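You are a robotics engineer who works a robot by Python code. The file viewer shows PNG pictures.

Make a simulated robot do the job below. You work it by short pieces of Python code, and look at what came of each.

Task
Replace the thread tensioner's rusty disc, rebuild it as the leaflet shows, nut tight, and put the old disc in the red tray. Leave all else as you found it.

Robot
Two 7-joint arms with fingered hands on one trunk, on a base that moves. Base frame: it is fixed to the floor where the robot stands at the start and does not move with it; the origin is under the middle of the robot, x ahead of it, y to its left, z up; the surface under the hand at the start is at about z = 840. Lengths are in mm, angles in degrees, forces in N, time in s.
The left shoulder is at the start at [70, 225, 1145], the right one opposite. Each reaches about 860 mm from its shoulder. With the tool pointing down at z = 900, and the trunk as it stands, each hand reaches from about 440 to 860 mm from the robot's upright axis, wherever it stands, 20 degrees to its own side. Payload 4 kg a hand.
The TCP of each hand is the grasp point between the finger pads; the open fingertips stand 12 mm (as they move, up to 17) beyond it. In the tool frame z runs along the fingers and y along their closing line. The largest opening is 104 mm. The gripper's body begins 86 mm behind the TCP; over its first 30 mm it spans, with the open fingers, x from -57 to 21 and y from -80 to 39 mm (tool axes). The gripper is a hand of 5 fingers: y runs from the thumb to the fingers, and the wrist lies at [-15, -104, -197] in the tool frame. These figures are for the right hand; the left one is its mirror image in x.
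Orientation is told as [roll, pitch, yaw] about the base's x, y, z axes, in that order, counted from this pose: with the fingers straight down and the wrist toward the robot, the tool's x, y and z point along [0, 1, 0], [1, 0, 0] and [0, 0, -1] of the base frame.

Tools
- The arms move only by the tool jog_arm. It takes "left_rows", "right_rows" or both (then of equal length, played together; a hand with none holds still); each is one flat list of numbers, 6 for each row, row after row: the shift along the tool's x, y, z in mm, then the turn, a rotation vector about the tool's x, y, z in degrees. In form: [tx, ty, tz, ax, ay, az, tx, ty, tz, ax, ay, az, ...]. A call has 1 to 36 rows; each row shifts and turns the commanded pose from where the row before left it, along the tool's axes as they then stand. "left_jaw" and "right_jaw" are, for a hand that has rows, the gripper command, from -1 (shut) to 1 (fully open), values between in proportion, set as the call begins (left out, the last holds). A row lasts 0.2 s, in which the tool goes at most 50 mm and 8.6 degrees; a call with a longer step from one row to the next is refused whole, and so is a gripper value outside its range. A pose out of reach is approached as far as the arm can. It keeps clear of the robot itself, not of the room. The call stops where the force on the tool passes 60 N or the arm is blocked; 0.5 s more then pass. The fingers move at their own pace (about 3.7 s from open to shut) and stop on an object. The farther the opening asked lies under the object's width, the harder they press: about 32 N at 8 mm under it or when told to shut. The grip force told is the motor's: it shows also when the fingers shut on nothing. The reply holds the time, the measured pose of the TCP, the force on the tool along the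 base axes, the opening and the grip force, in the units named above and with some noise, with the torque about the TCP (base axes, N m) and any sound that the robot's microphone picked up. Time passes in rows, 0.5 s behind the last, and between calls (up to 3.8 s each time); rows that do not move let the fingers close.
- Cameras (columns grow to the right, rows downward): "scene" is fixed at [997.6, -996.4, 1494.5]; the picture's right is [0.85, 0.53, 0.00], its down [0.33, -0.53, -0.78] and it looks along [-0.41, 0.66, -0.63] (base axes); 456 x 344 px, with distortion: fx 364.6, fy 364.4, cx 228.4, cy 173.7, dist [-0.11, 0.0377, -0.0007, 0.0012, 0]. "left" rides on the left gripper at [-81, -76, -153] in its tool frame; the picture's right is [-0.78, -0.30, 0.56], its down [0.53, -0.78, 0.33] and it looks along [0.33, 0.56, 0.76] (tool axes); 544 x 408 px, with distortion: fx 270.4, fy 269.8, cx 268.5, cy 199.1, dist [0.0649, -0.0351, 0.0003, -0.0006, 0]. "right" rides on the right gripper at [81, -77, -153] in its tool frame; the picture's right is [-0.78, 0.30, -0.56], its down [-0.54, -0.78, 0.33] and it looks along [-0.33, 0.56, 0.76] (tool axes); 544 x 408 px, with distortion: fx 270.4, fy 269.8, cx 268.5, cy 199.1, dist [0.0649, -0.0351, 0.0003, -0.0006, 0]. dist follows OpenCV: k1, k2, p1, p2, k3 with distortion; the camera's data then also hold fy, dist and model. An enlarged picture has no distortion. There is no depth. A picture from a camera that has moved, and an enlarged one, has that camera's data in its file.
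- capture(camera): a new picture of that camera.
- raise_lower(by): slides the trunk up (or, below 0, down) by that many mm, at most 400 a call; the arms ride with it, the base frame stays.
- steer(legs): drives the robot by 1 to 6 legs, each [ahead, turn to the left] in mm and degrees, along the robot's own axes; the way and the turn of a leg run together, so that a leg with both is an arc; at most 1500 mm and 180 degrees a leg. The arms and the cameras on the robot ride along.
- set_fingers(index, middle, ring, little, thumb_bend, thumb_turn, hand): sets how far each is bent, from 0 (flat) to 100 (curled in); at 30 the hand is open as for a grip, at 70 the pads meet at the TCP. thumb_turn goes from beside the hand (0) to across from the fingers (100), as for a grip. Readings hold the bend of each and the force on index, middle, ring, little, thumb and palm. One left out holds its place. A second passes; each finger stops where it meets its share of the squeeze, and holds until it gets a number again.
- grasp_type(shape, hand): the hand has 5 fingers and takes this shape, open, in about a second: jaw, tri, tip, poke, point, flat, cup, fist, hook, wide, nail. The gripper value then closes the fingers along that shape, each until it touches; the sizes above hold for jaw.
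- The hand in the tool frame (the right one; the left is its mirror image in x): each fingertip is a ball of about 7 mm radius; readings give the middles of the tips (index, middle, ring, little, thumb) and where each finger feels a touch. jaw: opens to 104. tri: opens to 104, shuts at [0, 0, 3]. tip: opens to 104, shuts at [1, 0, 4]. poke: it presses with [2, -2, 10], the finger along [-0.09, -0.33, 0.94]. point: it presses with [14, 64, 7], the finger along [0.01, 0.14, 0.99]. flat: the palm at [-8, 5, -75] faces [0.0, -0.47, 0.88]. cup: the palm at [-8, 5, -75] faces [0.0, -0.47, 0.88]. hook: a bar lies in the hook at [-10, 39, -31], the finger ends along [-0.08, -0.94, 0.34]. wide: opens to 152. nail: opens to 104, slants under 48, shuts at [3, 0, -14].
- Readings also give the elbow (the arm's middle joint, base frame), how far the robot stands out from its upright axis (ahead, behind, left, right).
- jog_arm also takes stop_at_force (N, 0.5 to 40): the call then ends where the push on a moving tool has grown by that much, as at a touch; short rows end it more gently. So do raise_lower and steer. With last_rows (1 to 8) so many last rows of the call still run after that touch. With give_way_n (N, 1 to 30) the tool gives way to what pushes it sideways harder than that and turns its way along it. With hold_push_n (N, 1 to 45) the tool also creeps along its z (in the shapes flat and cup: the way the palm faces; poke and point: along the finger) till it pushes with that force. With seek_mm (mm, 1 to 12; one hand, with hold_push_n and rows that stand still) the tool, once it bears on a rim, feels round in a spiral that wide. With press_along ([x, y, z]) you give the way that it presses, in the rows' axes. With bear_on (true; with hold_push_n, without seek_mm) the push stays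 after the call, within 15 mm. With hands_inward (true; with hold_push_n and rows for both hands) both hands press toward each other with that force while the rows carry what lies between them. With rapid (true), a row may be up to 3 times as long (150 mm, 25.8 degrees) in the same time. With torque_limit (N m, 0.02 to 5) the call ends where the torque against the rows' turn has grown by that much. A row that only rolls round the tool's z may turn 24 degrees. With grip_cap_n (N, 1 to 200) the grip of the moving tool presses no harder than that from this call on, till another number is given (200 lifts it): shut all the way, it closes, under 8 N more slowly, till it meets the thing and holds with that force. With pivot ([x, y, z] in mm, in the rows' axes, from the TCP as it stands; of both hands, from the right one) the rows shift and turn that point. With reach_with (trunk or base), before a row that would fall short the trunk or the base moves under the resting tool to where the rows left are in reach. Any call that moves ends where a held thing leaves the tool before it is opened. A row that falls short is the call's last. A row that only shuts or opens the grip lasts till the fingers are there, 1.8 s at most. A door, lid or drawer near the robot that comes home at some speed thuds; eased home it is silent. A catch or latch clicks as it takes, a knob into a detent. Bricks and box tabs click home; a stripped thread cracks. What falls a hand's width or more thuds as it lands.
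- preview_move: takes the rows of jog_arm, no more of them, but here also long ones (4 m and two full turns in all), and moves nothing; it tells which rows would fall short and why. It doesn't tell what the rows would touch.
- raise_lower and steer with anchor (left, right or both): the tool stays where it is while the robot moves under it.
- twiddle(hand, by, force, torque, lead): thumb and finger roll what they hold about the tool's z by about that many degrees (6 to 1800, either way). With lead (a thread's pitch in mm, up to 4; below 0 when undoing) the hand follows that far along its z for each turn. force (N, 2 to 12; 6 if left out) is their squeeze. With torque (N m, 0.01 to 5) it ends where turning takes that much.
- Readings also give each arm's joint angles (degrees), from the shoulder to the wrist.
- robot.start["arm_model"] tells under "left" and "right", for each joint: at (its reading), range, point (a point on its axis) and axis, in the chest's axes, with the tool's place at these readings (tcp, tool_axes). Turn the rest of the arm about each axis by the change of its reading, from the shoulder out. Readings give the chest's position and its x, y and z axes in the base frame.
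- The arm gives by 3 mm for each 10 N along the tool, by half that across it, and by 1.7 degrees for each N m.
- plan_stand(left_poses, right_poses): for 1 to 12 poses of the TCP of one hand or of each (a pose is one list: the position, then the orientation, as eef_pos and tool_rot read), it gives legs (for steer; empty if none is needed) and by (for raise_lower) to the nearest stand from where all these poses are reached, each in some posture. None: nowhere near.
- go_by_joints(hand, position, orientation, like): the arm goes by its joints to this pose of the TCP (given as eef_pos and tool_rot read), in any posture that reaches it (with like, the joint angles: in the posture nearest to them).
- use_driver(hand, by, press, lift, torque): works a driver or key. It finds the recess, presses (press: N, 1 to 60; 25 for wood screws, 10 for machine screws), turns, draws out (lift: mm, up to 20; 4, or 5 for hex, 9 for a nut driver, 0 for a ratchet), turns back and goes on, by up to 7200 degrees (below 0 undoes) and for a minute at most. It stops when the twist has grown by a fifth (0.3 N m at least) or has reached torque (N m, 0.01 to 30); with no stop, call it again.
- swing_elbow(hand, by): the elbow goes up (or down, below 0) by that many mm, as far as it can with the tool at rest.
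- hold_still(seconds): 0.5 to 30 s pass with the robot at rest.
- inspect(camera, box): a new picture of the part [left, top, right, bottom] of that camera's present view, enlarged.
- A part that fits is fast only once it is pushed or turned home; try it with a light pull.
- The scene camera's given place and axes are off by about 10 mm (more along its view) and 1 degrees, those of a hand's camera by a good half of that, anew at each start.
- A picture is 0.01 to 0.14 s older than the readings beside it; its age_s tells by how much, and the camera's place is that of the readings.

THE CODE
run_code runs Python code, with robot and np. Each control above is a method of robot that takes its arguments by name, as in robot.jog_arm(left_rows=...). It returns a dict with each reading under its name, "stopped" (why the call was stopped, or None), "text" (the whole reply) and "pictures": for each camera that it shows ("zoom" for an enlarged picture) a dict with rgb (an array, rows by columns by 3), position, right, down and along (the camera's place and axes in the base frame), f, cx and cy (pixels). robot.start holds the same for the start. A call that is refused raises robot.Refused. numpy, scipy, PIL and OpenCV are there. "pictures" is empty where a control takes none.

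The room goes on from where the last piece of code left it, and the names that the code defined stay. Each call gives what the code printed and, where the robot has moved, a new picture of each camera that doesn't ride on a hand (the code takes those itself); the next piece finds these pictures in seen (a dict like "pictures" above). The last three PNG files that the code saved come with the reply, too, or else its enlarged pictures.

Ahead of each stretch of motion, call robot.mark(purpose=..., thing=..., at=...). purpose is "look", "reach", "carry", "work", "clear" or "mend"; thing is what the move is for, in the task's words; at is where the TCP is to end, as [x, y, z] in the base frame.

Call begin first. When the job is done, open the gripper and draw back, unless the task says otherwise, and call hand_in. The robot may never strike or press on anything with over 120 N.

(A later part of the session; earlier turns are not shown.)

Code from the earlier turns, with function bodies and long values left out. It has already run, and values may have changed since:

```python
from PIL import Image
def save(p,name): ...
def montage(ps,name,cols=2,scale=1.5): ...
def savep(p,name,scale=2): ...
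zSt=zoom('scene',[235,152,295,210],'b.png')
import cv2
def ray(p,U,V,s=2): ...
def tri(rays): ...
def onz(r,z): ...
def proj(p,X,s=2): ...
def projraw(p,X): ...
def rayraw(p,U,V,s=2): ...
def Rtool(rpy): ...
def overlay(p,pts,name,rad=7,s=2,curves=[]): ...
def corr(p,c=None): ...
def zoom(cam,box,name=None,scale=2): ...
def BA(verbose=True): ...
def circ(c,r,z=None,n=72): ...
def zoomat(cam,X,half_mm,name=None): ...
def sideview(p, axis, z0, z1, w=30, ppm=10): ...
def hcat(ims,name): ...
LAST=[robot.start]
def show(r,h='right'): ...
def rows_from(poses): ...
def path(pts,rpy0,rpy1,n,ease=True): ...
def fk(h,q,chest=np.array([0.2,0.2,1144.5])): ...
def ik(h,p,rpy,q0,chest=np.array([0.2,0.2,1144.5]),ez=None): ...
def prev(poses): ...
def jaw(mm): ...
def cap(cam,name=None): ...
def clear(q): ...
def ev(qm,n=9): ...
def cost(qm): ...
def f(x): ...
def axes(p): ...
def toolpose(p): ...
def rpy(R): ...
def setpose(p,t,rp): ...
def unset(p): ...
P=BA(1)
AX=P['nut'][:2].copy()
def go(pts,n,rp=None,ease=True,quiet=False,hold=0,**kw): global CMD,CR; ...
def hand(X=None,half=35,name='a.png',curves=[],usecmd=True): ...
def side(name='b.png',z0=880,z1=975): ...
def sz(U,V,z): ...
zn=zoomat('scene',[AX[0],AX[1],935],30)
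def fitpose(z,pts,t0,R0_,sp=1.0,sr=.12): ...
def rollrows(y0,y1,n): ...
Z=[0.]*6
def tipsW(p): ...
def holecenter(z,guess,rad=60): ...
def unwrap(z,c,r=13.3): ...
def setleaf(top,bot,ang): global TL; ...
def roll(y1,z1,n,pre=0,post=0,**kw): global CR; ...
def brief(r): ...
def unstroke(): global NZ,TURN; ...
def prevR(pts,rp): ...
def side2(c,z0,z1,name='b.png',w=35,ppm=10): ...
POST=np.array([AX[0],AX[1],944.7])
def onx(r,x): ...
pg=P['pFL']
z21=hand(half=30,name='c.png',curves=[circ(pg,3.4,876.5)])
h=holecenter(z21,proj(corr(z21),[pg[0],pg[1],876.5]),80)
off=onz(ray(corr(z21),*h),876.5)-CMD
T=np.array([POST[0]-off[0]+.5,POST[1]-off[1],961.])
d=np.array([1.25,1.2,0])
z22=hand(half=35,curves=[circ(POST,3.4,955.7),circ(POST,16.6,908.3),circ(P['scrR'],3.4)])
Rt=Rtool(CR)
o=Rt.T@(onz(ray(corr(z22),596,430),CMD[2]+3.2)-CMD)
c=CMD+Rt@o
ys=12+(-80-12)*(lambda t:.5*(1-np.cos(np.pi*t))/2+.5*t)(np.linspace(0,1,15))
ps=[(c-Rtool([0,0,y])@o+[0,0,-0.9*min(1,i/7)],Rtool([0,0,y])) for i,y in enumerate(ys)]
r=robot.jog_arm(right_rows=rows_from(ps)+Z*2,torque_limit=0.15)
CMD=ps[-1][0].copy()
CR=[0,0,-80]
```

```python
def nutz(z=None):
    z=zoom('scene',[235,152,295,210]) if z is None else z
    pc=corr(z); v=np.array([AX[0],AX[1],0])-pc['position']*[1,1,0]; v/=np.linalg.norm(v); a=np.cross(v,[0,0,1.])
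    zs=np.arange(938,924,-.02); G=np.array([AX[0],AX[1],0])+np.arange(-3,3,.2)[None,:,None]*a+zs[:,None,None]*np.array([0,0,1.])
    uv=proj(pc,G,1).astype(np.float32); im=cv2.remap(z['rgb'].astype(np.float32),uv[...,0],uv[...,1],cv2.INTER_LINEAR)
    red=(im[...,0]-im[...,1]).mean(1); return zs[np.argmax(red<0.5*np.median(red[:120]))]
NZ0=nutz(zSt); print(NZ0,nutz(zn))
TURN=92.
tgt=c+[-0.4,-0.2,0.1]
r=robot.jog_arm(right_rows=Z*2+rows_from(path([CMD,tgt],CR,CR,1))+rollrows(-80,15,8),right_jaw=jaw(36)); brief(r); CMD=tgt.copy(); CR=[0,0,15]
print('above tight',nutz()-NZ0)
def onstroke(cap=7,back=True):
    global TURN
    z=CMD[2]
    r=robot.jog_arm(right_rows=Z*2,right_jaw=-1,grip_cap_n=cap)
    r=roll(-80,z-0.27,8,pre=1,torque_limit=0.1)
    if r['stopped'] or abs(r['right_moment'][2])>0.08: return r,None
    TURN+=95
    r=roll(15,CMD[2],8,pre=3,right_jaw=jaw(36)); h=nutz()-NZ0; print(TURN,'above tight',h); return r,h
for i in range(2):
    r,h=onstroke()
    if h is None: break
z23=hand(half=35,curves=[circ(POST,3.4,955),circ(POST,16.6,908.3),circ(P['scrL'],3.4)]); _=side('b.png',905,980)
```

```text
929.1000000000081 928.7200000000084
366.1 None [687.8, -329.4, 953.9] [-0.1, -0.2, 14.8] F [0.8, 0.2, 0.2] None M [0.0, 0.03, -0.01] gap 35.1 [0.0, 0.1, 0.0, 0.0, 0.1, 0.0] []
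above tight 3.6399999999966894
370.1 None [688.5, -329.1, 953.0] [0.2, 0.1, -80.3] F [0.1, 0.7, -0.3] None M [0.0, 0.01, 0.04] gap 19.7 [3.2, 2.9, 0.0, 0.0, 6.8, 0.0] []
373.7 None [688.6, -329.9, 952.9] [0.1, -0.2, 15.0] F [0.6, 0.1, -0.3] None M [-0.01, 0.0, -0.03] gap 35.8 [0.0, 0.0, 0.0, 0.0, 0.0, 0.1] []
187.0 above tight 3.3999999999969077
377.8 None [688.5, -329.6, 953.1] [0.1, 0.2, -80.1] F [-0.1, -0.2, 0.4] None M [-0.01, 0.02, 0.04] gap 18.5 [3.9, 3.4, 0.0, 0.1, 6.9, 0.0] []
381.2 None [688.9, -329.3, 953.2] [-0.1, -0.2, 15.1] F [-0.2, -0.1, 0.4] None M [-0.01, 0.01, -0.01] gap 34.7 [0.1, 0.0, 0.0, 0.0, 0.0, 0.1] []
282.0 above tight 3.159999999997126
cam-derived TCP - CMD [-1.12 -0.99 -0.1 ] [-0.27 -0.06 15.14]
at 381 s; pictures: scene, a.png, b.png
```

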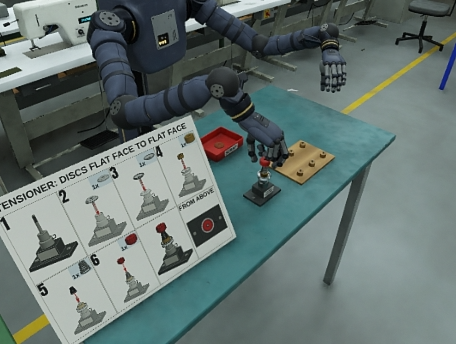

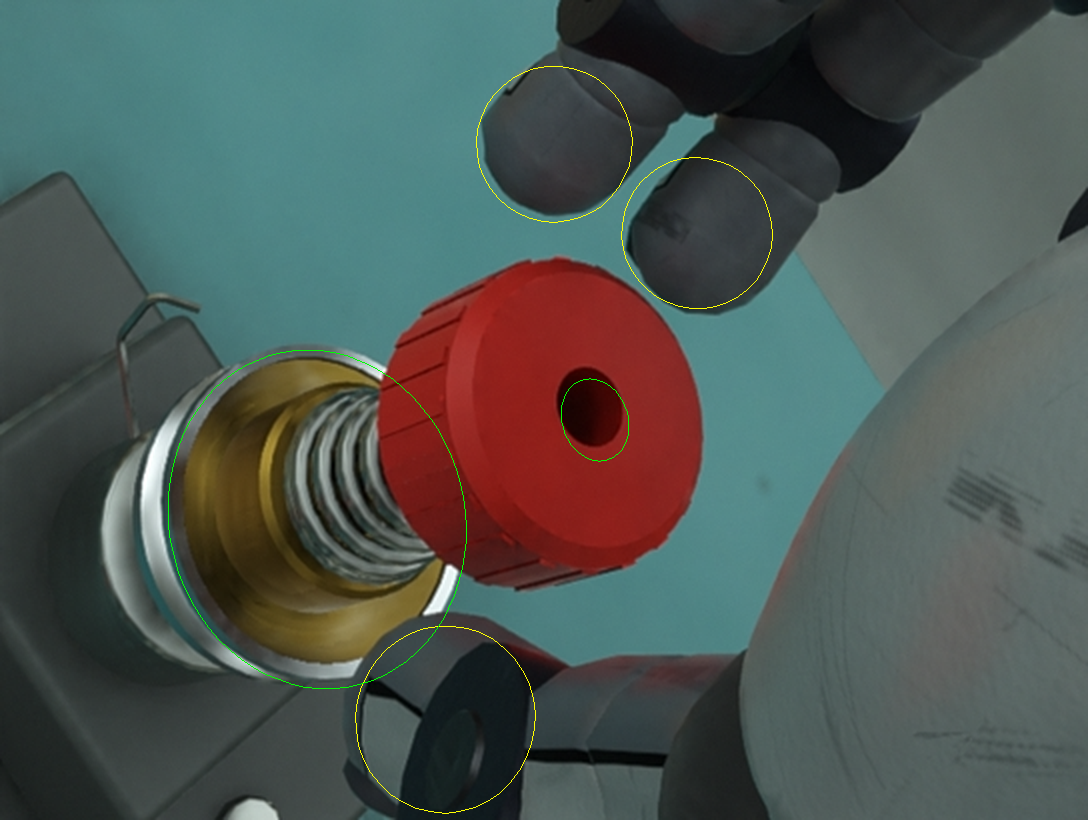

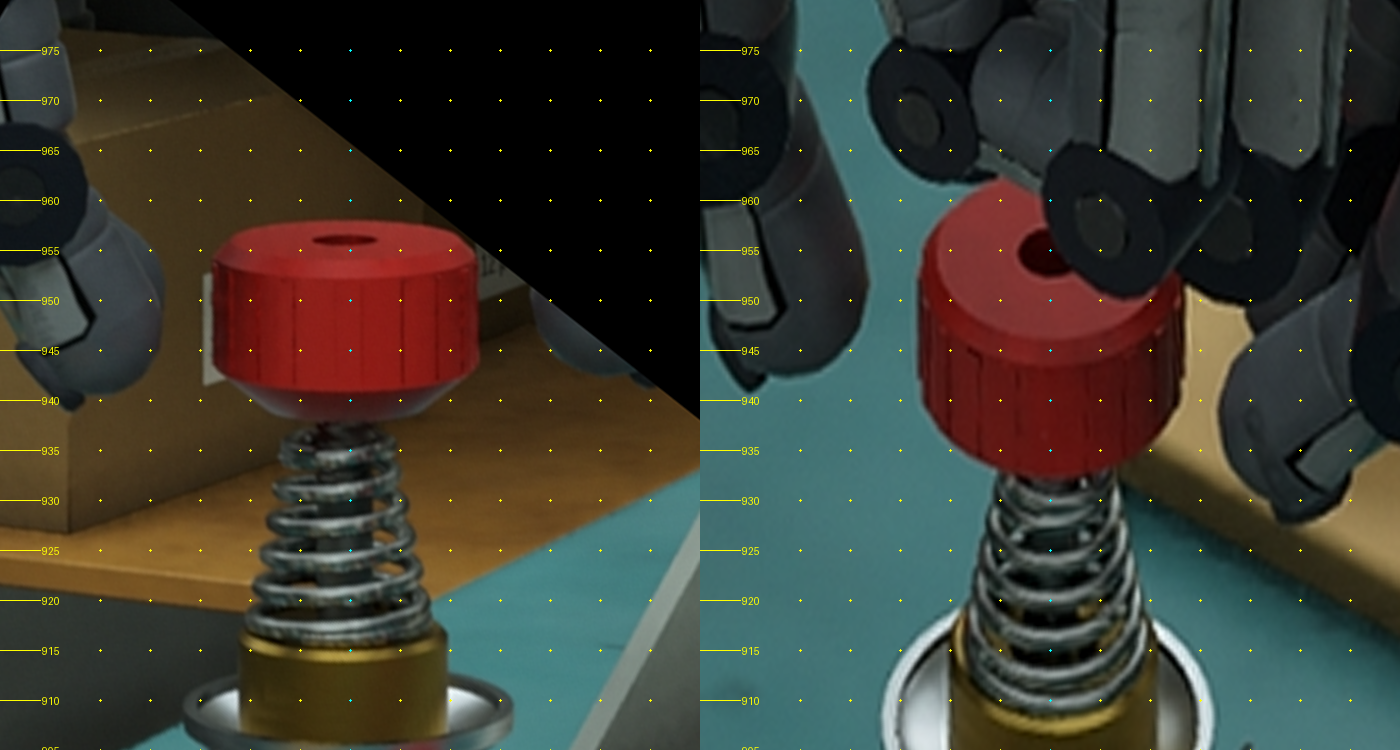

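```python
for i in range(13):
    r,h=onstroke()
    if h is None or h<0.3 or 'leant' in r['text']: break
z23=hand(half=35,curves=[circ(POST,3.4,951.7),circ(POST,16.6,908.3),circ(P['scrL'],3.4)]); _=side('b.png',890,965)
```

```text
385.2 None [688.6, -329.4, 953.2] [-0.2, 0.2, -80.3] F [-0.6, 1.2, 0.4] None M [0.01, 0.0, 0.02] gap 16.6 [4.7, 2.1, 0.0, 0.0, 6.1, 0.0] []
388.8 None [688.9, -329.3, 953.5] [0.1, -0.2, 15.4] F [0.6, -0.1, 0.2] None M [0.02, -0.02, 0.02] gap 35.1 [0.0, 0.0, 0.0, 0.0, 0.0, 0.1] []
377.0 above tight 2.859999999997399
392.8 None [687.9, -326.5, 951.4] [0.3, 0.2, -80.2] F [2.3, 1.5, 0.1] None M [-0.05, 0.02, 0.03] gap 19.5 [3.9, 2.8, 0.0, 0.1, 7.5, 0.0] []
396.2 None [688.9, -330.0, 952.4] [-0.1, -0.2, 15.2] F [0.6, -0.9, -0.3] None M [-0.02, -0.01, 0.0] gap 35.4 [0.0, 0.1, 0.0, 0.0, 0.1, 0.1] []
472.0 above tight 2.5999999999976353
400.2 None [688.3, -327.3, 953.2] [-0.1, 0.3, -80.4] F [0.5, 2.0, 0.3] None M [0.0, -0.03, 0.04] gap 18.4 [3.9, 2.8, 0.0, 0.0, 7.3, 0.1] []
403.6 None [690.7, -328.1, 950.7] [-0.3, -0.1, 15.0] F [-0.3, 0.0, 0.2] None M [0.0, -0.01, -0.02] gap 35.1 [0.1, 0.0, 0.0, 0.0, 0.0, 0.0] []
567.0 above tight 2.3599999999978536
407.6 None [689.8, -329.7, 950.7] [0.2, 0.1, -80.3] F [-0.5, 0.2, -0.4] None M [0.01, 0.0, 0.03] gap 17.2 [4.4, 3.1, 0.1, 0.1, 7.9, 0.0] []
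411.0 None [689.1, -328.4, 952.1] [0.0, 0.1, 15.3] F [0.0, 0.0, -0.2] None M [0.01, 0.0, -0.01] gap 38.2 [0.1, 0.0, 0.0, 0.1, 0.1, 0.0] []
662.0 above tight 2.119999999998072
415.1 None [687.3, -328.9, 951.9] [0.0, 0.2, -80.0] F [1.3, -1.2, 0.4] None M [0.01, 0.02, 0.02] gap 19.9 [3.8, 3.5, 0.1, 0.0, 5.7, 0.1] []
418.5 None [687.8, -329.0, 951.8] [0.1, -0.3, 15.2] F [-0.6, -0.4, -0.7] None M [0.03, -0.02, -0.02] gap 36.1 [0.0, 0.0, 0.0, 0.1, 0.0, 0.0] []
757.0 above tight 1.899999999998272
422.4 None [687.5, -329.6, 948.8] [0.1, 0.3, -80.2] F [-0.4, -0.2, -0.6] None M [-0.07, -0.01, -0.01] gap 18.0 [4.0, 3.1, 0.1, 0.0, 7.4, 0.0] []
425.9 None [688.0, -329.6, 950.8] [-0.2, 0.0, 15.1] F [-0.5, -0.3, 0.4] None M [0.04, 0.01, -0.02] gap 34.2 [0.1, 0.1, 0.0, 0.0, 0.0, 0.0] []
852.0 above tight 1.679999999998472
429.8 None [688.4, -328.0, 950.1] [0.0, 0.2, -80.2] F [-1.1, -0.2, -0.5] None M [-0.02, -0.03, -0.01] gap 16.5 [5.1, 2.7, 0.0, 0.0, 7.8, 0.0] []
433.3 None [688.7, -329.1, 952.3] [-0.1, 0.0, 15.2] F [0.4, 0.6, 0.0] None M [-0.02, 0.0, -0.01] gap 37.0 [0.0, 0.1, 0.1, 0.0, 0.1, 0.1] []
947.0 above tight 1.4199999999987085
437.4 None [687.9, -328.6, 950.7] [0.3, -0.1, -80.0] F [0.8, -0.6, 0.4] None M [0.0, 0.0, 0.03] gap 19.6 [3.3, 3.9, 0.0, 0.0, 5.6, 0.1] []
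440.8 None [688.1, -329.3, 951.5] [0.0, -0.1, 15.3] F [0.9, -0.8, 0.1] None M [-0.01, -0.02, -0.04] gap 35.8 [0.1, 0.0, 0.0, 0.2, 0.0, 0.0] []
1042.0 above tight 1.1199999999989814
444.7 None [686.7, -329.2, 950.7] [-0.2, 0.0, -80.1] F [1.9, -1.1, 0.7] None M [-0.04, 0.0, 0.02] gap 17.0 [4.6, 4.1, 0.0, 0.0, 6.1, 0.0] []
448.2 None [689.1, -331.1, 949.7] [0.1, -0.3, 15.1] F [-0.3, -0.3, 0.2] None M [-0.02, 0.01, 0.0] gap 34.4 [0.0, 0.0, 0.0, 0.0, 0.0, 0.1] []
1137.0 above tight 0.8799999999991996
452.5 None [688.7, -328.9, 951.0] [0.0, -0.2, -80.3] F [-0.3, 0.2, 0.0] None M [0.01, 0.02, 0.01] gap 17.7 [3.9, 3.6, 0.1, 0.1, 7.2, 0.1] []
456.2 None [688.9, -329.0, 951.0] [0.0, 0.0, 15.3] F [0.0, 0.4, 0.1] None M [0.01, -0.02, 0.0] gap 34.2 [0.1, 0.0, 0.1, 0.1, 0.1, 0.1] []
1232.0 above tight 0.6199999999994361
460.3 None [687.8, -328.6, 949.2] [0.1, 0.3, -80.3] F [-0.2, -0.5, 0.0] None M [0.0, 0.03, 0.03] gap 16.8 [4.2, 3.3, 0.0, 0.0, 6.8, 0.0] []
463.7 None [688.5, -328.7, 951.7] [0.2, -0.2, 15.2] F [0.5, 0.3, -0.3] None M [-0.02, 0.0, 0.0] gap 35.7 [0.1, 0.1, 0.0, 0.0, 0.0, 0.0] []
1327.0 above tight 0.3999999999996362
467.9 None [688.2, -329.1, 948.6] [-0.2, 0.2, -80.1] F [0.3, -0.4, 0.1] None M [0.01, -0.01, 0.05] gap 19.4 [2.6, 3.2, 0.1, 0.1, 4.9, 0.0] []
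471.5 None [688.0, -329.9, 950.1] [0.2, -0.4, 15.3] F [-0.2, 0.0, -0.3] None M [0.01, -0.03, -0.03] gap 37.3 [0.1, 0.0, 0.0, 0.0, 0.0, 0.1] []
1422.0 above tight 0.05999999999994543
cam-derived TCP - CMD [-1.89 -0.89  0.45] [ 0.05 -0.19 15.27]
at 472 s; pictures: scene, a.png, b.png
```

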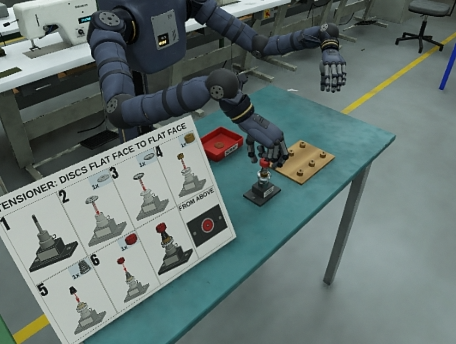

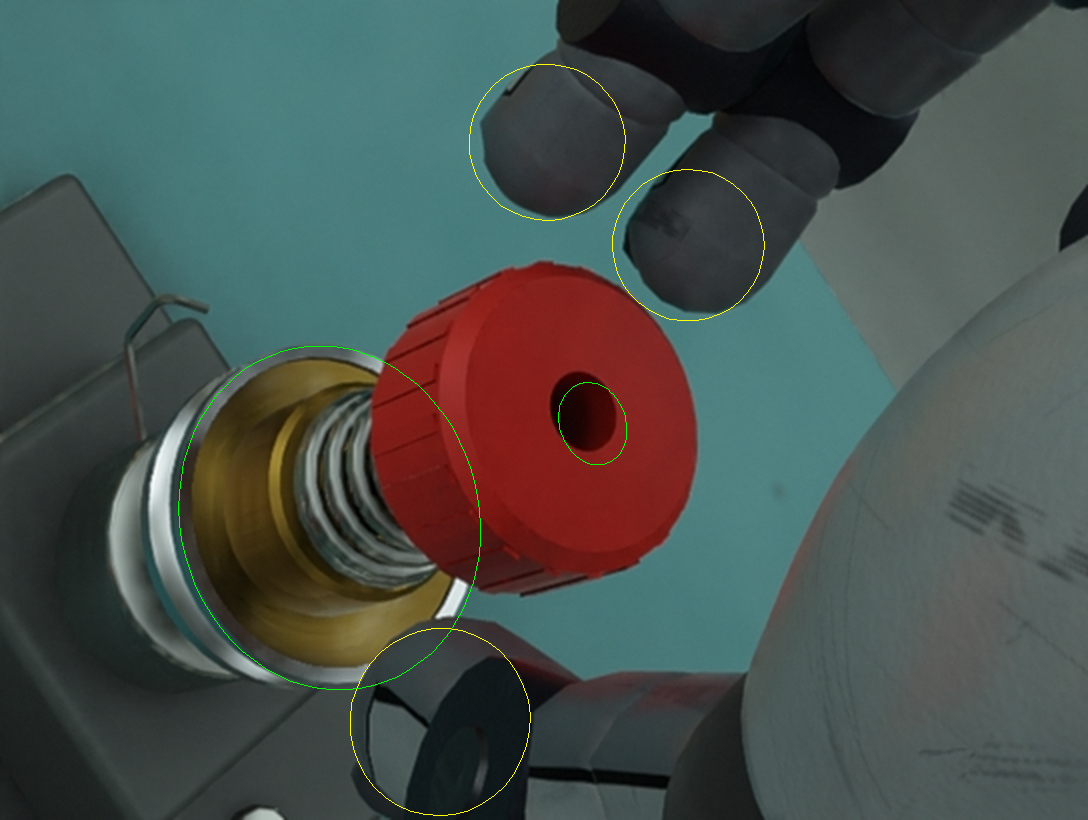

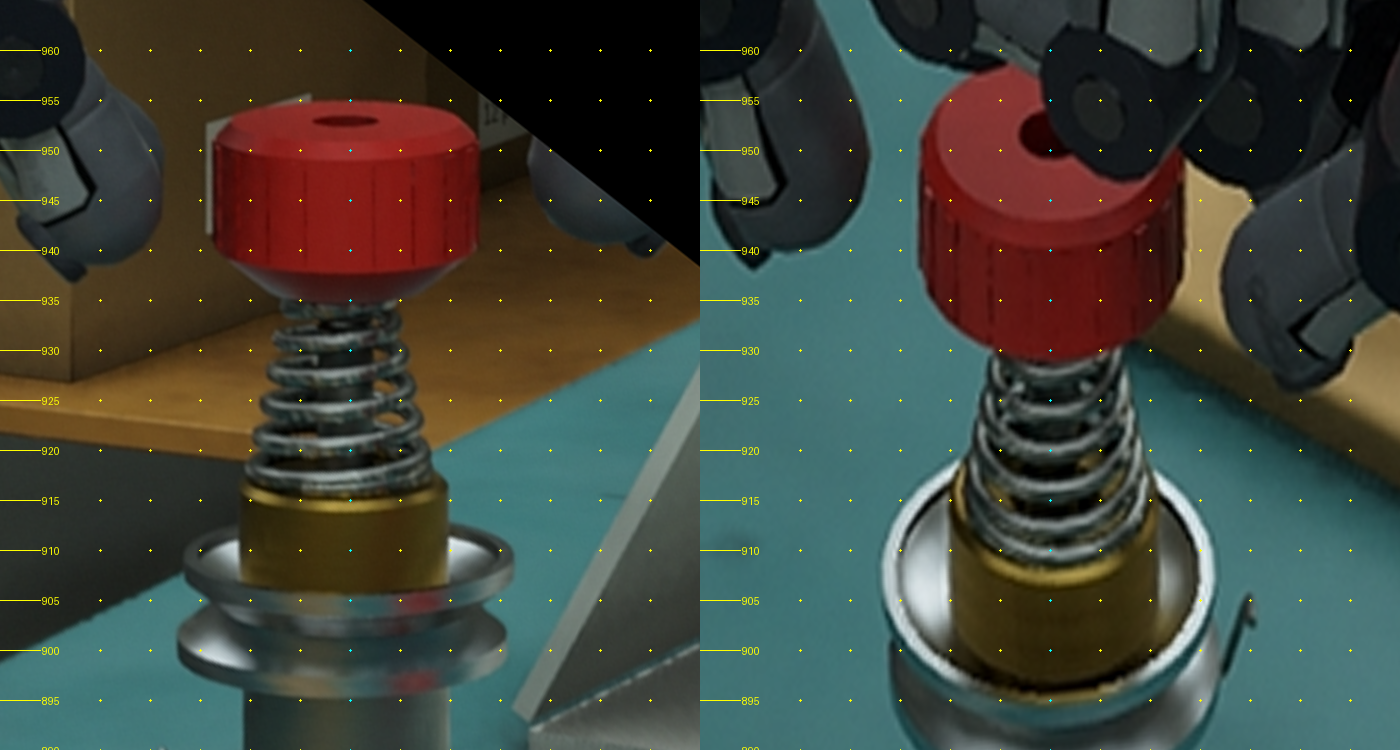

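```python
r=robot.jog_arm(right_rows=[0,0.3,0.5,0,0,0]+Z*8,right_jaw=-1,grip_cap_n=20); show(r); CMD=CMD+Rtool(CR)@[0,.3,.5]
zz=[hand(half=30,name=None)]
for i in range(4):
    y=CR[2]-15
    r=robot.jog_arm(right_rows=[0,0,0,0,0,5.]*3,torque_limit=0.3); CR=[0,0,y]; LAST[0]=r; brief(r); print(r['right_fingertips'])
    zz.append(hand(half=30,name='a.png'))
    if r['stopped'] or r['right_moment'][2]>0.2: break
def unw(zs_,name):
    U=[]
    for z in zs_:
        h=holecenter(z,proj(corr(z),P['nut']),80); c_=onz(ray(corr(z),*h),P['nut'][2]); U.append(unwrap(z,c_))
    Image.fromarray(np.clip(np.vstack(U)*1.8,0,255).astype(np.uint8)).save(name)
unw(zz,'c.png')
```

```text
t 474.6 stopped: None
  eef_pos [689.6, -328.4, 947.9]
  tool_rot [0.1, -0.4, 15.2]
  contact_force [0.0, 0.7, 0.6]
  moment [-0.02, -0.04, 0.02]
  finger_gap 16.9
  gripper_force 19.6
  finger forces [10.2, 9.0, 0.0, 0.0, 17.3, 0.0]
  fingertips [[8.4, 14.9, 4.3], [-9.0, 13.9, 4.1], [-24.5, -4.1, -65.3], [-37.8, -5.9, -71.5], [0.1, -17.2, 1.7]]
  elbow [309.0, -413.0, 1019.3]
  | right_mean force: [0.51, 0.08, 0.52]
  | right_touch: [[7.0, 11.0, 4.2], [-7.3, 10.3, 3.9], -, -, [0.0, -13.5, 1.4]]
  | right joints allow a turn about the tool's z of: [120.0, -50.0]
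cam-derived TCP - CMD [-2.11 -0.32  0.59] [ 0.03 -0.19 15.2 ]
475.7 None [689.6, -328.6, 947.6] [0.1, -0.1, 0.2] F [0.7, 0.6, 0.1] None M [0.0, -0.02, 0.0] gap 17.1 [10.6, 9.8, 0.1, 0.1, 18.2, 0.1] []
[[9.3, 13.6, 4.7], [-8.6, 13.8, 4.3], [-24.5, -4.1, -65.3], [-37.8, -5.9, -71.5], [-0.7, -17.4, 1.6]]
cam-derived TCP - CMD [-2.18 -1.93 -0.51] [-0.02  0.08  0.13]
476.7 None [689.3, -329.8, 948.8] [0.3, 0.1, -15.1] F [0.1, -0.9, 1.0] None M [-0.01, -0.06, 0.05] gap 17.1 [10.3, 9.5, 0.1, 0.0, 18.3, 0.1] []
[[9.3, 13.6, 4.7], [-7.9, 14.2, 3.0], [-24.5, -4.1, -65.3], [-37.8, -5.9, -71.5], [-0.7, -17.4, 1.6]]
cam-derived TCP - CMD [-1.77 -1.24  0.25] [  0.04   0.21 -15.08]
477.6 None [689.1, -329.6, 948.8] [0.3, 0.1, -30.2] F [0.1, -1.8, 0.2] None M [-0.06, 0.0, 0.05] gap 17.1 [10.2, 10.3, 0.0, 0.0, 17.9, 0.0] []
[[9.3, 13.6, 4.7], [-7.9, 14.2, 3.0], [-24.5, -4.1, -65.3], [-37.8, -5.9, -71.5], [-0.7, -17.4, 1.6]]
cam-derived TCP - CMD [-2.88 -2.01  1.11] [  0.21   0.05 -30.13]
478.5 None [688.5, -327.8, 947.0] [0.2, 0.3, -44.9] F [-0.1, -3.6, 0.4] None M [0.01, -0.02, 0.01] gap 17.1 [11.4, 9.6, 0.0, 0.1, 17.4, 0.0] []
[[9.0, 15.0, 4.2], [-7.9, 14.2, 3.0], [-24.5, -4.1, -65.3], [-37.8, -5.9, -71.5], [0.3, -18.4, 3.2]]
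cam-derived TCP - CMD [-2.19 -1.44  0.71] [  0.13   0.21 -45.04]
at 478 s; pictures: scene, a.png, c.png
```

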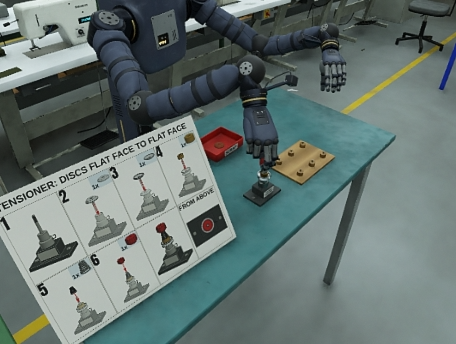

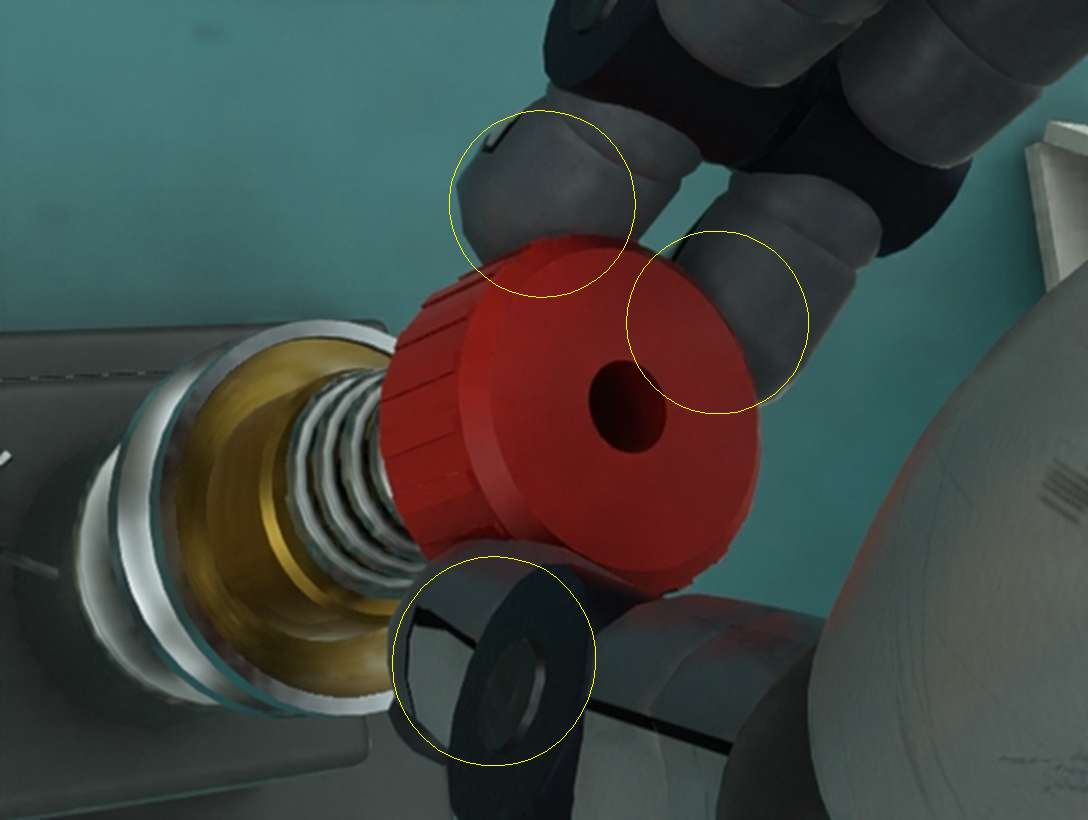

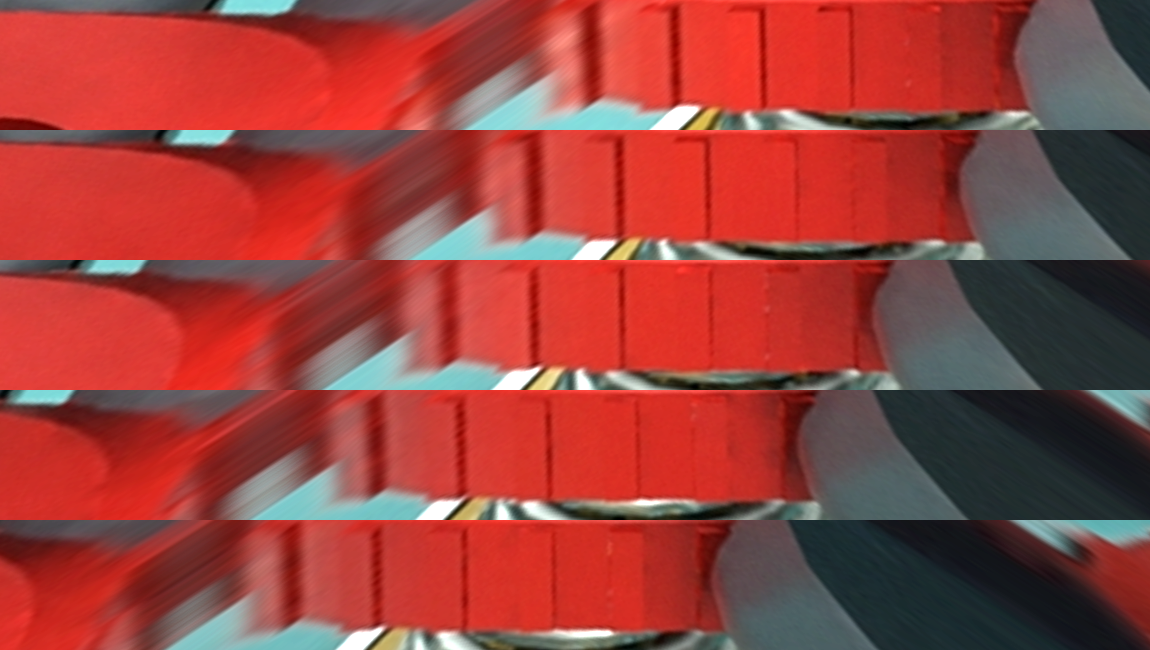

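```python
zz=zz[-1:]
for i,dy in enumerate((12,12,12)):
    r=go(CMD+([0,-0.9,0] if i==0 else [0,0,0]),3,rp=[0,0,CR[2]-dy],ease=False,quiet=True,torque_limit=0.3); brief(r); print(r['right_fingertips'])
    zz.append(hand(half=30,name='a.png'))
    if r['stopped'] or r['right_moment'][2]>0.2: break
unw(zz,'c.png')
```

```text
479.7 None [688.6, -327.7, 947.3] [0.2, -0.1, -56.9] F [-0.5, -0.1, -0.5] None M [0.0, 0.03, 0.03] gap 16.5 [9.7, 8.4, 0.0, 0.0, 18.3, 0.0] []
[[9.0, 15.0, 4.2], [-9.1, 14.7, 4.6], [-24.5, -4.1, -65.3], [-37.8, -5.9, -71.5], [0.3, -18.4, 3.2]]
cam-derived TCP - CMD [-1.83  0.39  0.49] [  0.09  -0.1  -57.01]
480.6 None [688.6, -327.7, 947.3] [0.3, 0.0, -68.7] F [-0.7, 1.8, -0.4] None M [0.01, 0.03, 0.04] gap 16.5 [9.7, 8.7, 0.1, 0.1, 18.8, 0.1] []
[[8.9, 13.6, 4.0], [-9.1, 14.7, 4.6], [-24.5, -4.1, -65.3], [-37.8, -5.9, -71.5], [-1.3, -18.1, 3.0]]
cam-derived TCP - CMD [-2.3   0.87  1.14] [  0.03  -0.01 -68.69]
481.6 None [688.5, -327.7, 947.3] [0.2, 0.1, -80.7] F [0.7, 1.5, -0.1] None M [-0.05, -0.03, 0.05] gap 16.4 [9.9, 8.4, 0.0, 0.1, 18.8, 0.1] []
[[8.9, 13.6, 4.0], [-9.1, 14.7, 4.6], [-24.5, -4.1, -65.3], [-37.8, -5.9, -71.5], [-1.3, -18.1, 3.0]]
cam-derived TCP - CMD [-3.52  0.61  0.66] [ -0.01   0.11 -80.66]
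at 482 s; pictures: scene, a.png, c.png
```

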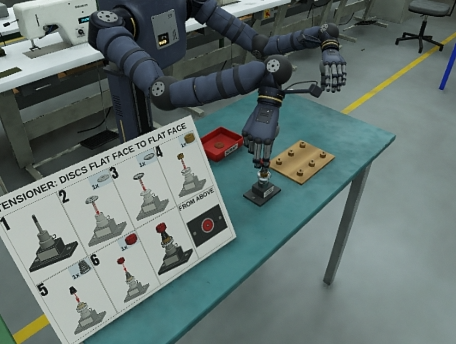

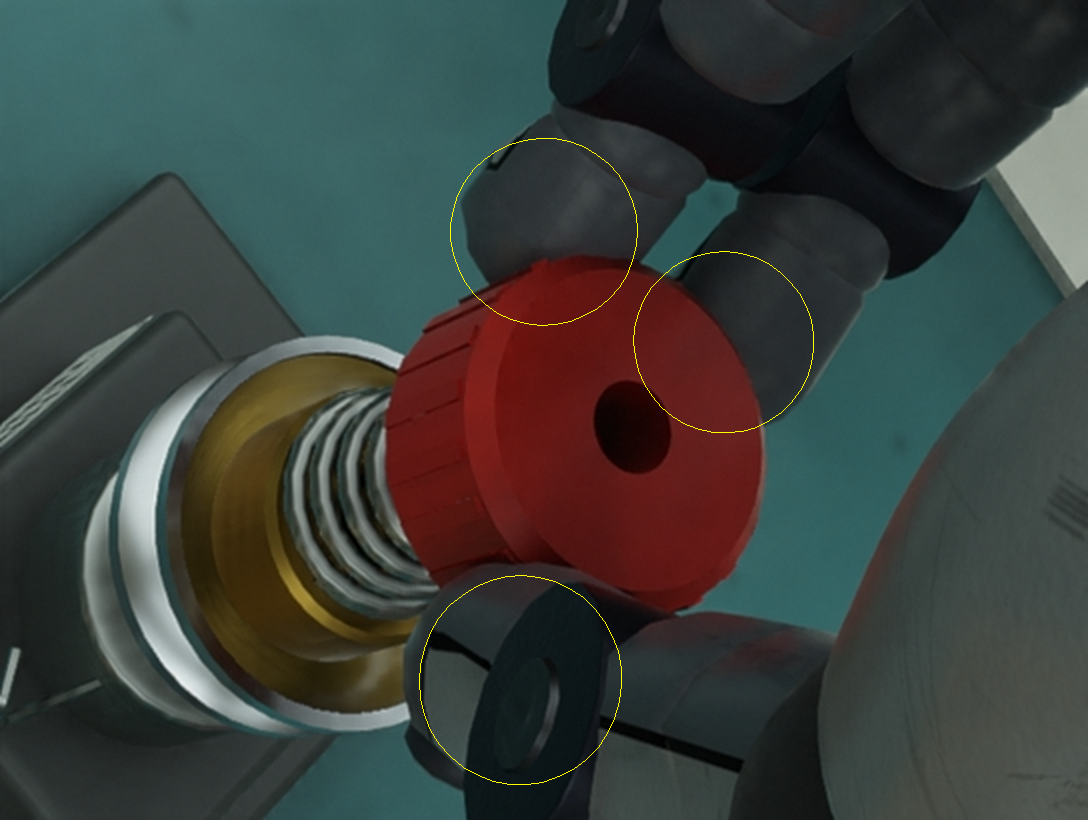

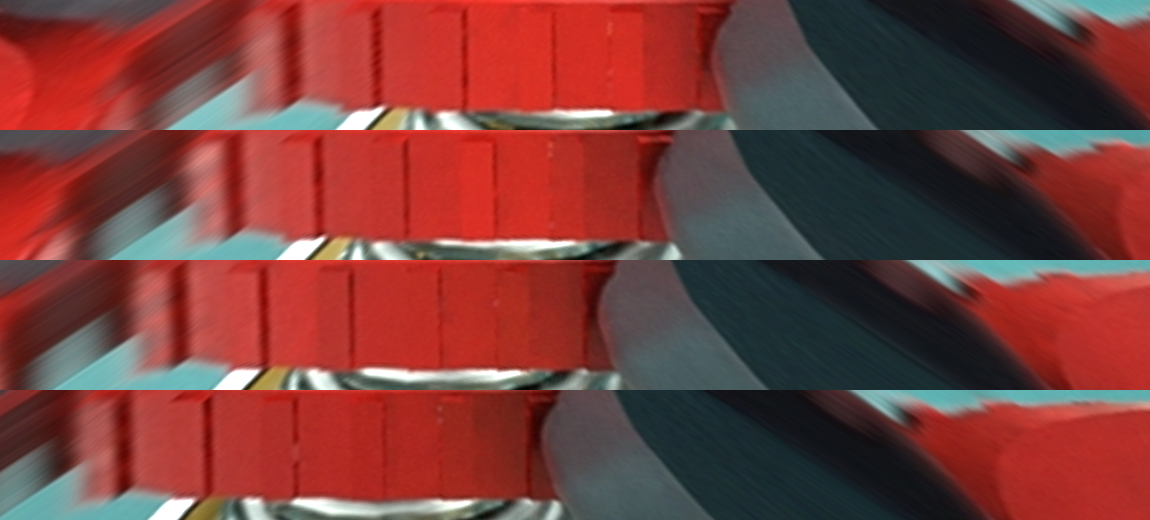

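```python
r=roll(10,CMD[2],8,pre=5,right_jaw=jaw(36)); print('above first height',nutz()-NZ0)
r=robot.jog_arm(right_rows=Z*9,right_jaw=-1,grip_cap_n=20); brief(r); LAST[0]=r
zz=[hand(half=30,name=None)]
for i in range(6):
    y=CR[2]-15
    r=robot.jog_arm(right_rows=[0,0,0,0,0,5.]*3,torque_limit=0.3); CR=[0,0,y]; LAST[0]=r; brief(r); print(r['right_fingertips'])
    zz.append(hand(half=30,name='a.png'))
    if r['stopped'] or r['right_moment'][2]>0.19: break
unw(zz,'c.png')
```

```text
486.1 None [688.4, -329.8, 949.0] [0.1, -0.1, 10.2] F [0.0, -0.3, 0.2] None M [0.01, 0.02, 0.04] gap 35.1 [0.1, 0.0, 0.0, 0.0, 0.0, 0.0] []
above first height -0.1999999999998181
488.9 None [688.8, -329.5, 948.8] [0.1, -0.1, 10.2] F [1.1, 0.3, 0.9] [0.95, 0.37, 0.11] M [-0.01, 0.0, -0.01] gap 16.6 [8.3, 6.1, 0.1, 0.0, 12.9, 0.0] []
cam-derived TCP - CMD [-3.47  0.43 -0.5 ] [ 0.15  0.05 10.24]
490.4 None [688.6, -329.7, 948.8] [0.1, 0.2, -5.0] F [-0.7, 0.0, -0.4] None M [0.01, -0.01, 0.04] gap 14.7 [12.6, 8.6, 0.1, 0.1, 19.8, 0.0] []
[[9.9, 14.1, 4.3], [-9.2, 14.4, 4.4], [-24.6, -4.0, -66.0], [-37.5, -5.4, -70.4], [-0.5, -18.4, 3.7]]
cam-derived TCP - CMD [-1.57 -1.64  0.2 ] [-0.22  0.29 -4.84]
491.5 None [688.2, -329.5, 948.8] [0.3, 0.1, -20.0] F [-0.2, -1.0, 0.3] None M [-0.03, -0.01, 0.13] gap 14.4 [12.5, 9.5, 0.1, 0.0, 19.7, 0.0] []
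[[9.2, 13.7, 4.3], [-9.2, 14.4, 4.4], [-24.6, -4.0, -66.0], [-37.5, -5.4, -70.4], [-1.8, -17.4, 3.1]]
cam-derived TCP - CMD [-2.39  1.19  1.07] [  0.19   0.1  -19.91]
492.6 None [688.0, -329.6, 948.9] [-0.2, 0.0, -34.6] F [-2.7, -0.8, -0.5] None M [0.02, -0.04, 0.16] gap 14.3 [11.9, 8.4, 0.0, 0.0, 20.8, 0.1] []
[[9.2, 13.7, 4.3], [-9.2, 14.4, 4.4], [-24.6, -4.0, -66.0], [-37.5, -5.4, -70.4], [-0.3, -18.0, 3.3]]
cam-derived TCP - CMD [-1.75  0.77  1.46] [ -0.19   0.06 -34.57]
493.6 None [688.2, -329.3, 949.1] [0.3, 0.3, -49.7] F [-1.7, 0.7, -1.3] None M [0.0, -0.01, 0.2] gap 13.6 [13.5, 9.2, 0.0, 0.0, 20.2, 0.1] []
[[9.8, 13.9, 3.9], [-9.2, 14.4, 4.4], [-24.6, -4.0, -66.0], [-37.5, -5.4, -70.4], [-0.3, -18.0, 3.3]]
cam-derived TCP - CMD [-1.81 -0.12  0.7 ] [  0.11   0.32 -49.65]
at 494 s; pictures: scene, a.png, c.png
```

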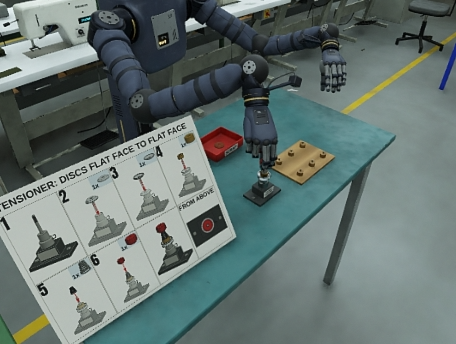

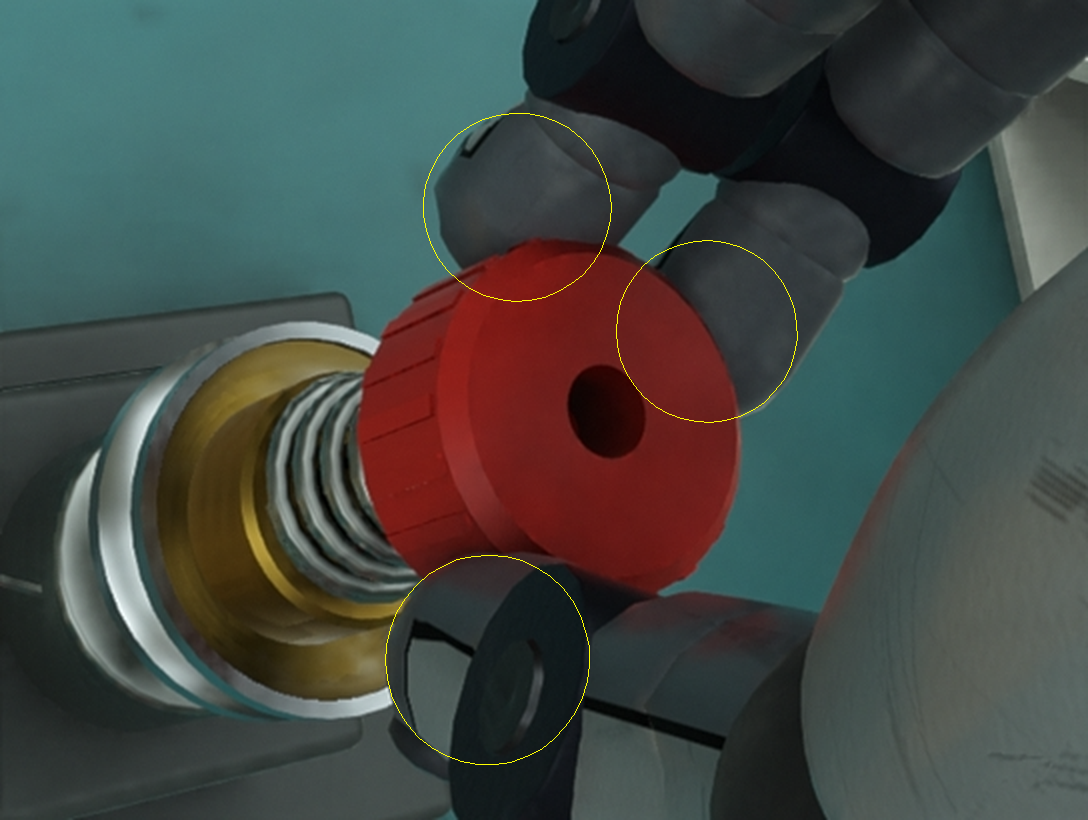

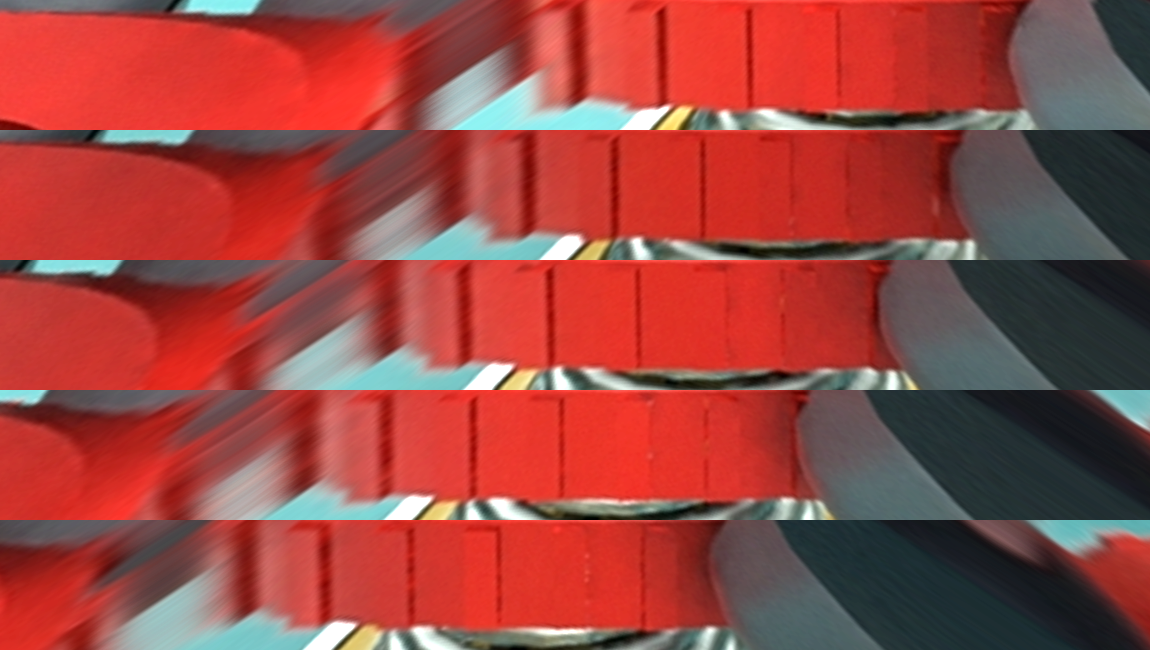

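```python
robot.mark(purpose="work",thing="tensioner nut",at=[689,-329.5,947.5])
r=robot.jog_arm(right_rows=[0,0,0,0,0,5.]*3+Z*2,torque_limit=0.3); CR[2]-=15; LAST[0]=r; brief(r); print(r['right_touch'],r['right_fingertips'])
zoomat('right',[AX[0],AX[1],945],30,'a.png'); side('b.png')
```

```text
494.6 None [688.6, -328.7, 948.2] [0.0, 0.0, -64.7] F [-0.6, 1.4, -0.9] [-0.44, 1.28, -0.67] M [0.03, -0.03, 0.26] gap 13.6 [13.0, 7.9, 0.1, 0.1, 20.7, 0.0] []
[[7.6, 9.5, 4.0], [-5.8, 9.6, 3.3], None, None, [-0.5, -14.3, 2.9]] [[9.8, 13.9, 3.9], [-9.2, 14.4, 4.4], [-24.6, -4.0, -66.0], [-37.5, -5.4, -70.4], [-0.8, -18.0, 2.7]]
at 495 s; pictures: scene, a.png, b.png
```

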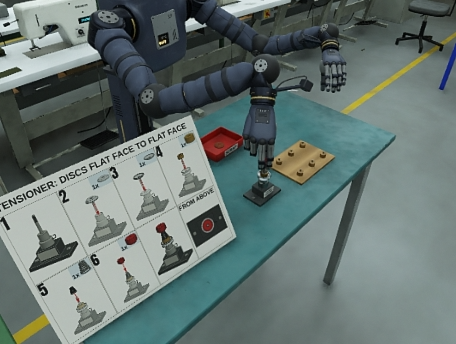

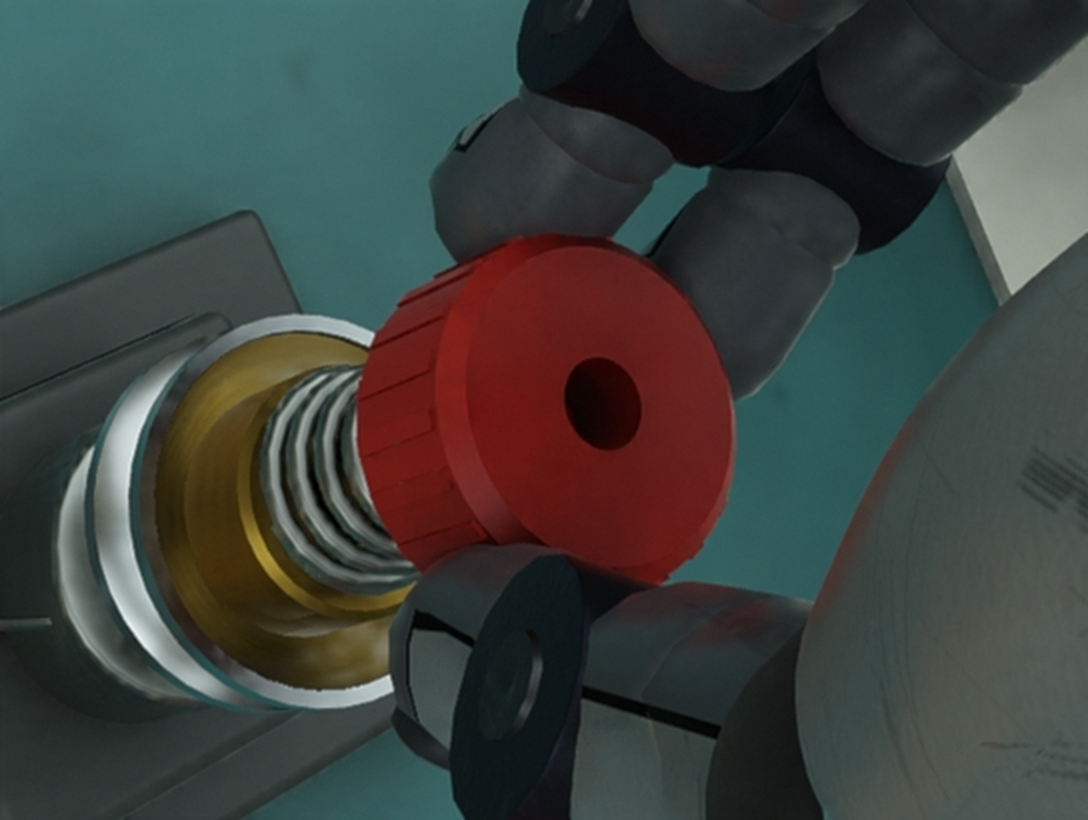

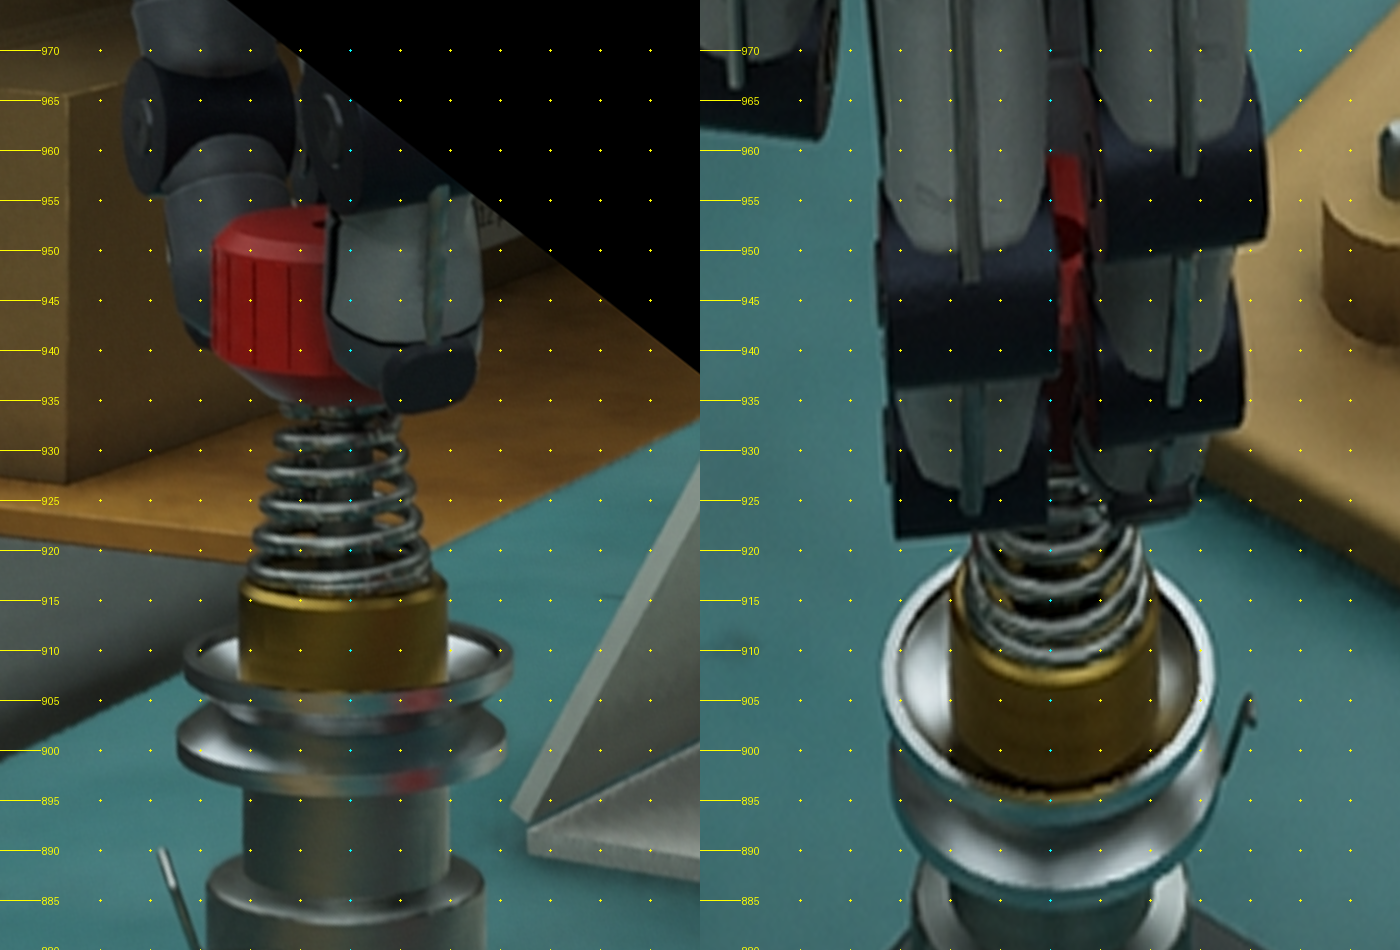

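```python
robot.mark(purpose="clear",thing="tensioner nut",at=[689,-329.5,990])
r=robot.jog_arm(right_rows=Z*4+[0,0,-4,0,0,0, 0,0,-10,0,0,0, 0,0,-14,0,0,0, 0,0,-10,0,0,0, 0,0,-4.5,0,0,0],right_jaw=jaw(40)); CMD[2]+=42.5; show(r)
cap('right','a.png'); side('b.png'); cap('left','c.png'); print(nutz()-NZ0)
```

```text
t 498.4 stopped: None
  eef_pos [688.6, -331.2, 991.1]
  tool_rot [0.1, 0.0, -64.9]
  contact_force [0.3, 0.9, 0.3]
  moment [0.02, 0.05, -0.02]
  finger_gap 38.2
  gripper_force 0.1
  finger forces [0.0, 0.0, 0.1, 0.0, 0.0, 0.0]
  fingertips [[8.7, 27.2, 5.5], [-8.5, 27.6, 4.6], [-24.4, -7.6, -56.8], [-37.3, -9.2, -62.5], [-0.5, -28.1, 3.8]]
  elbow [369.1, -333.2, 1050.5]
  | right joints allow a turn about the tool's z of: [40.0, -130.0]
-0.15999999999985448
at 498 s; pictures: scene, a.png, b.png, c.png
```

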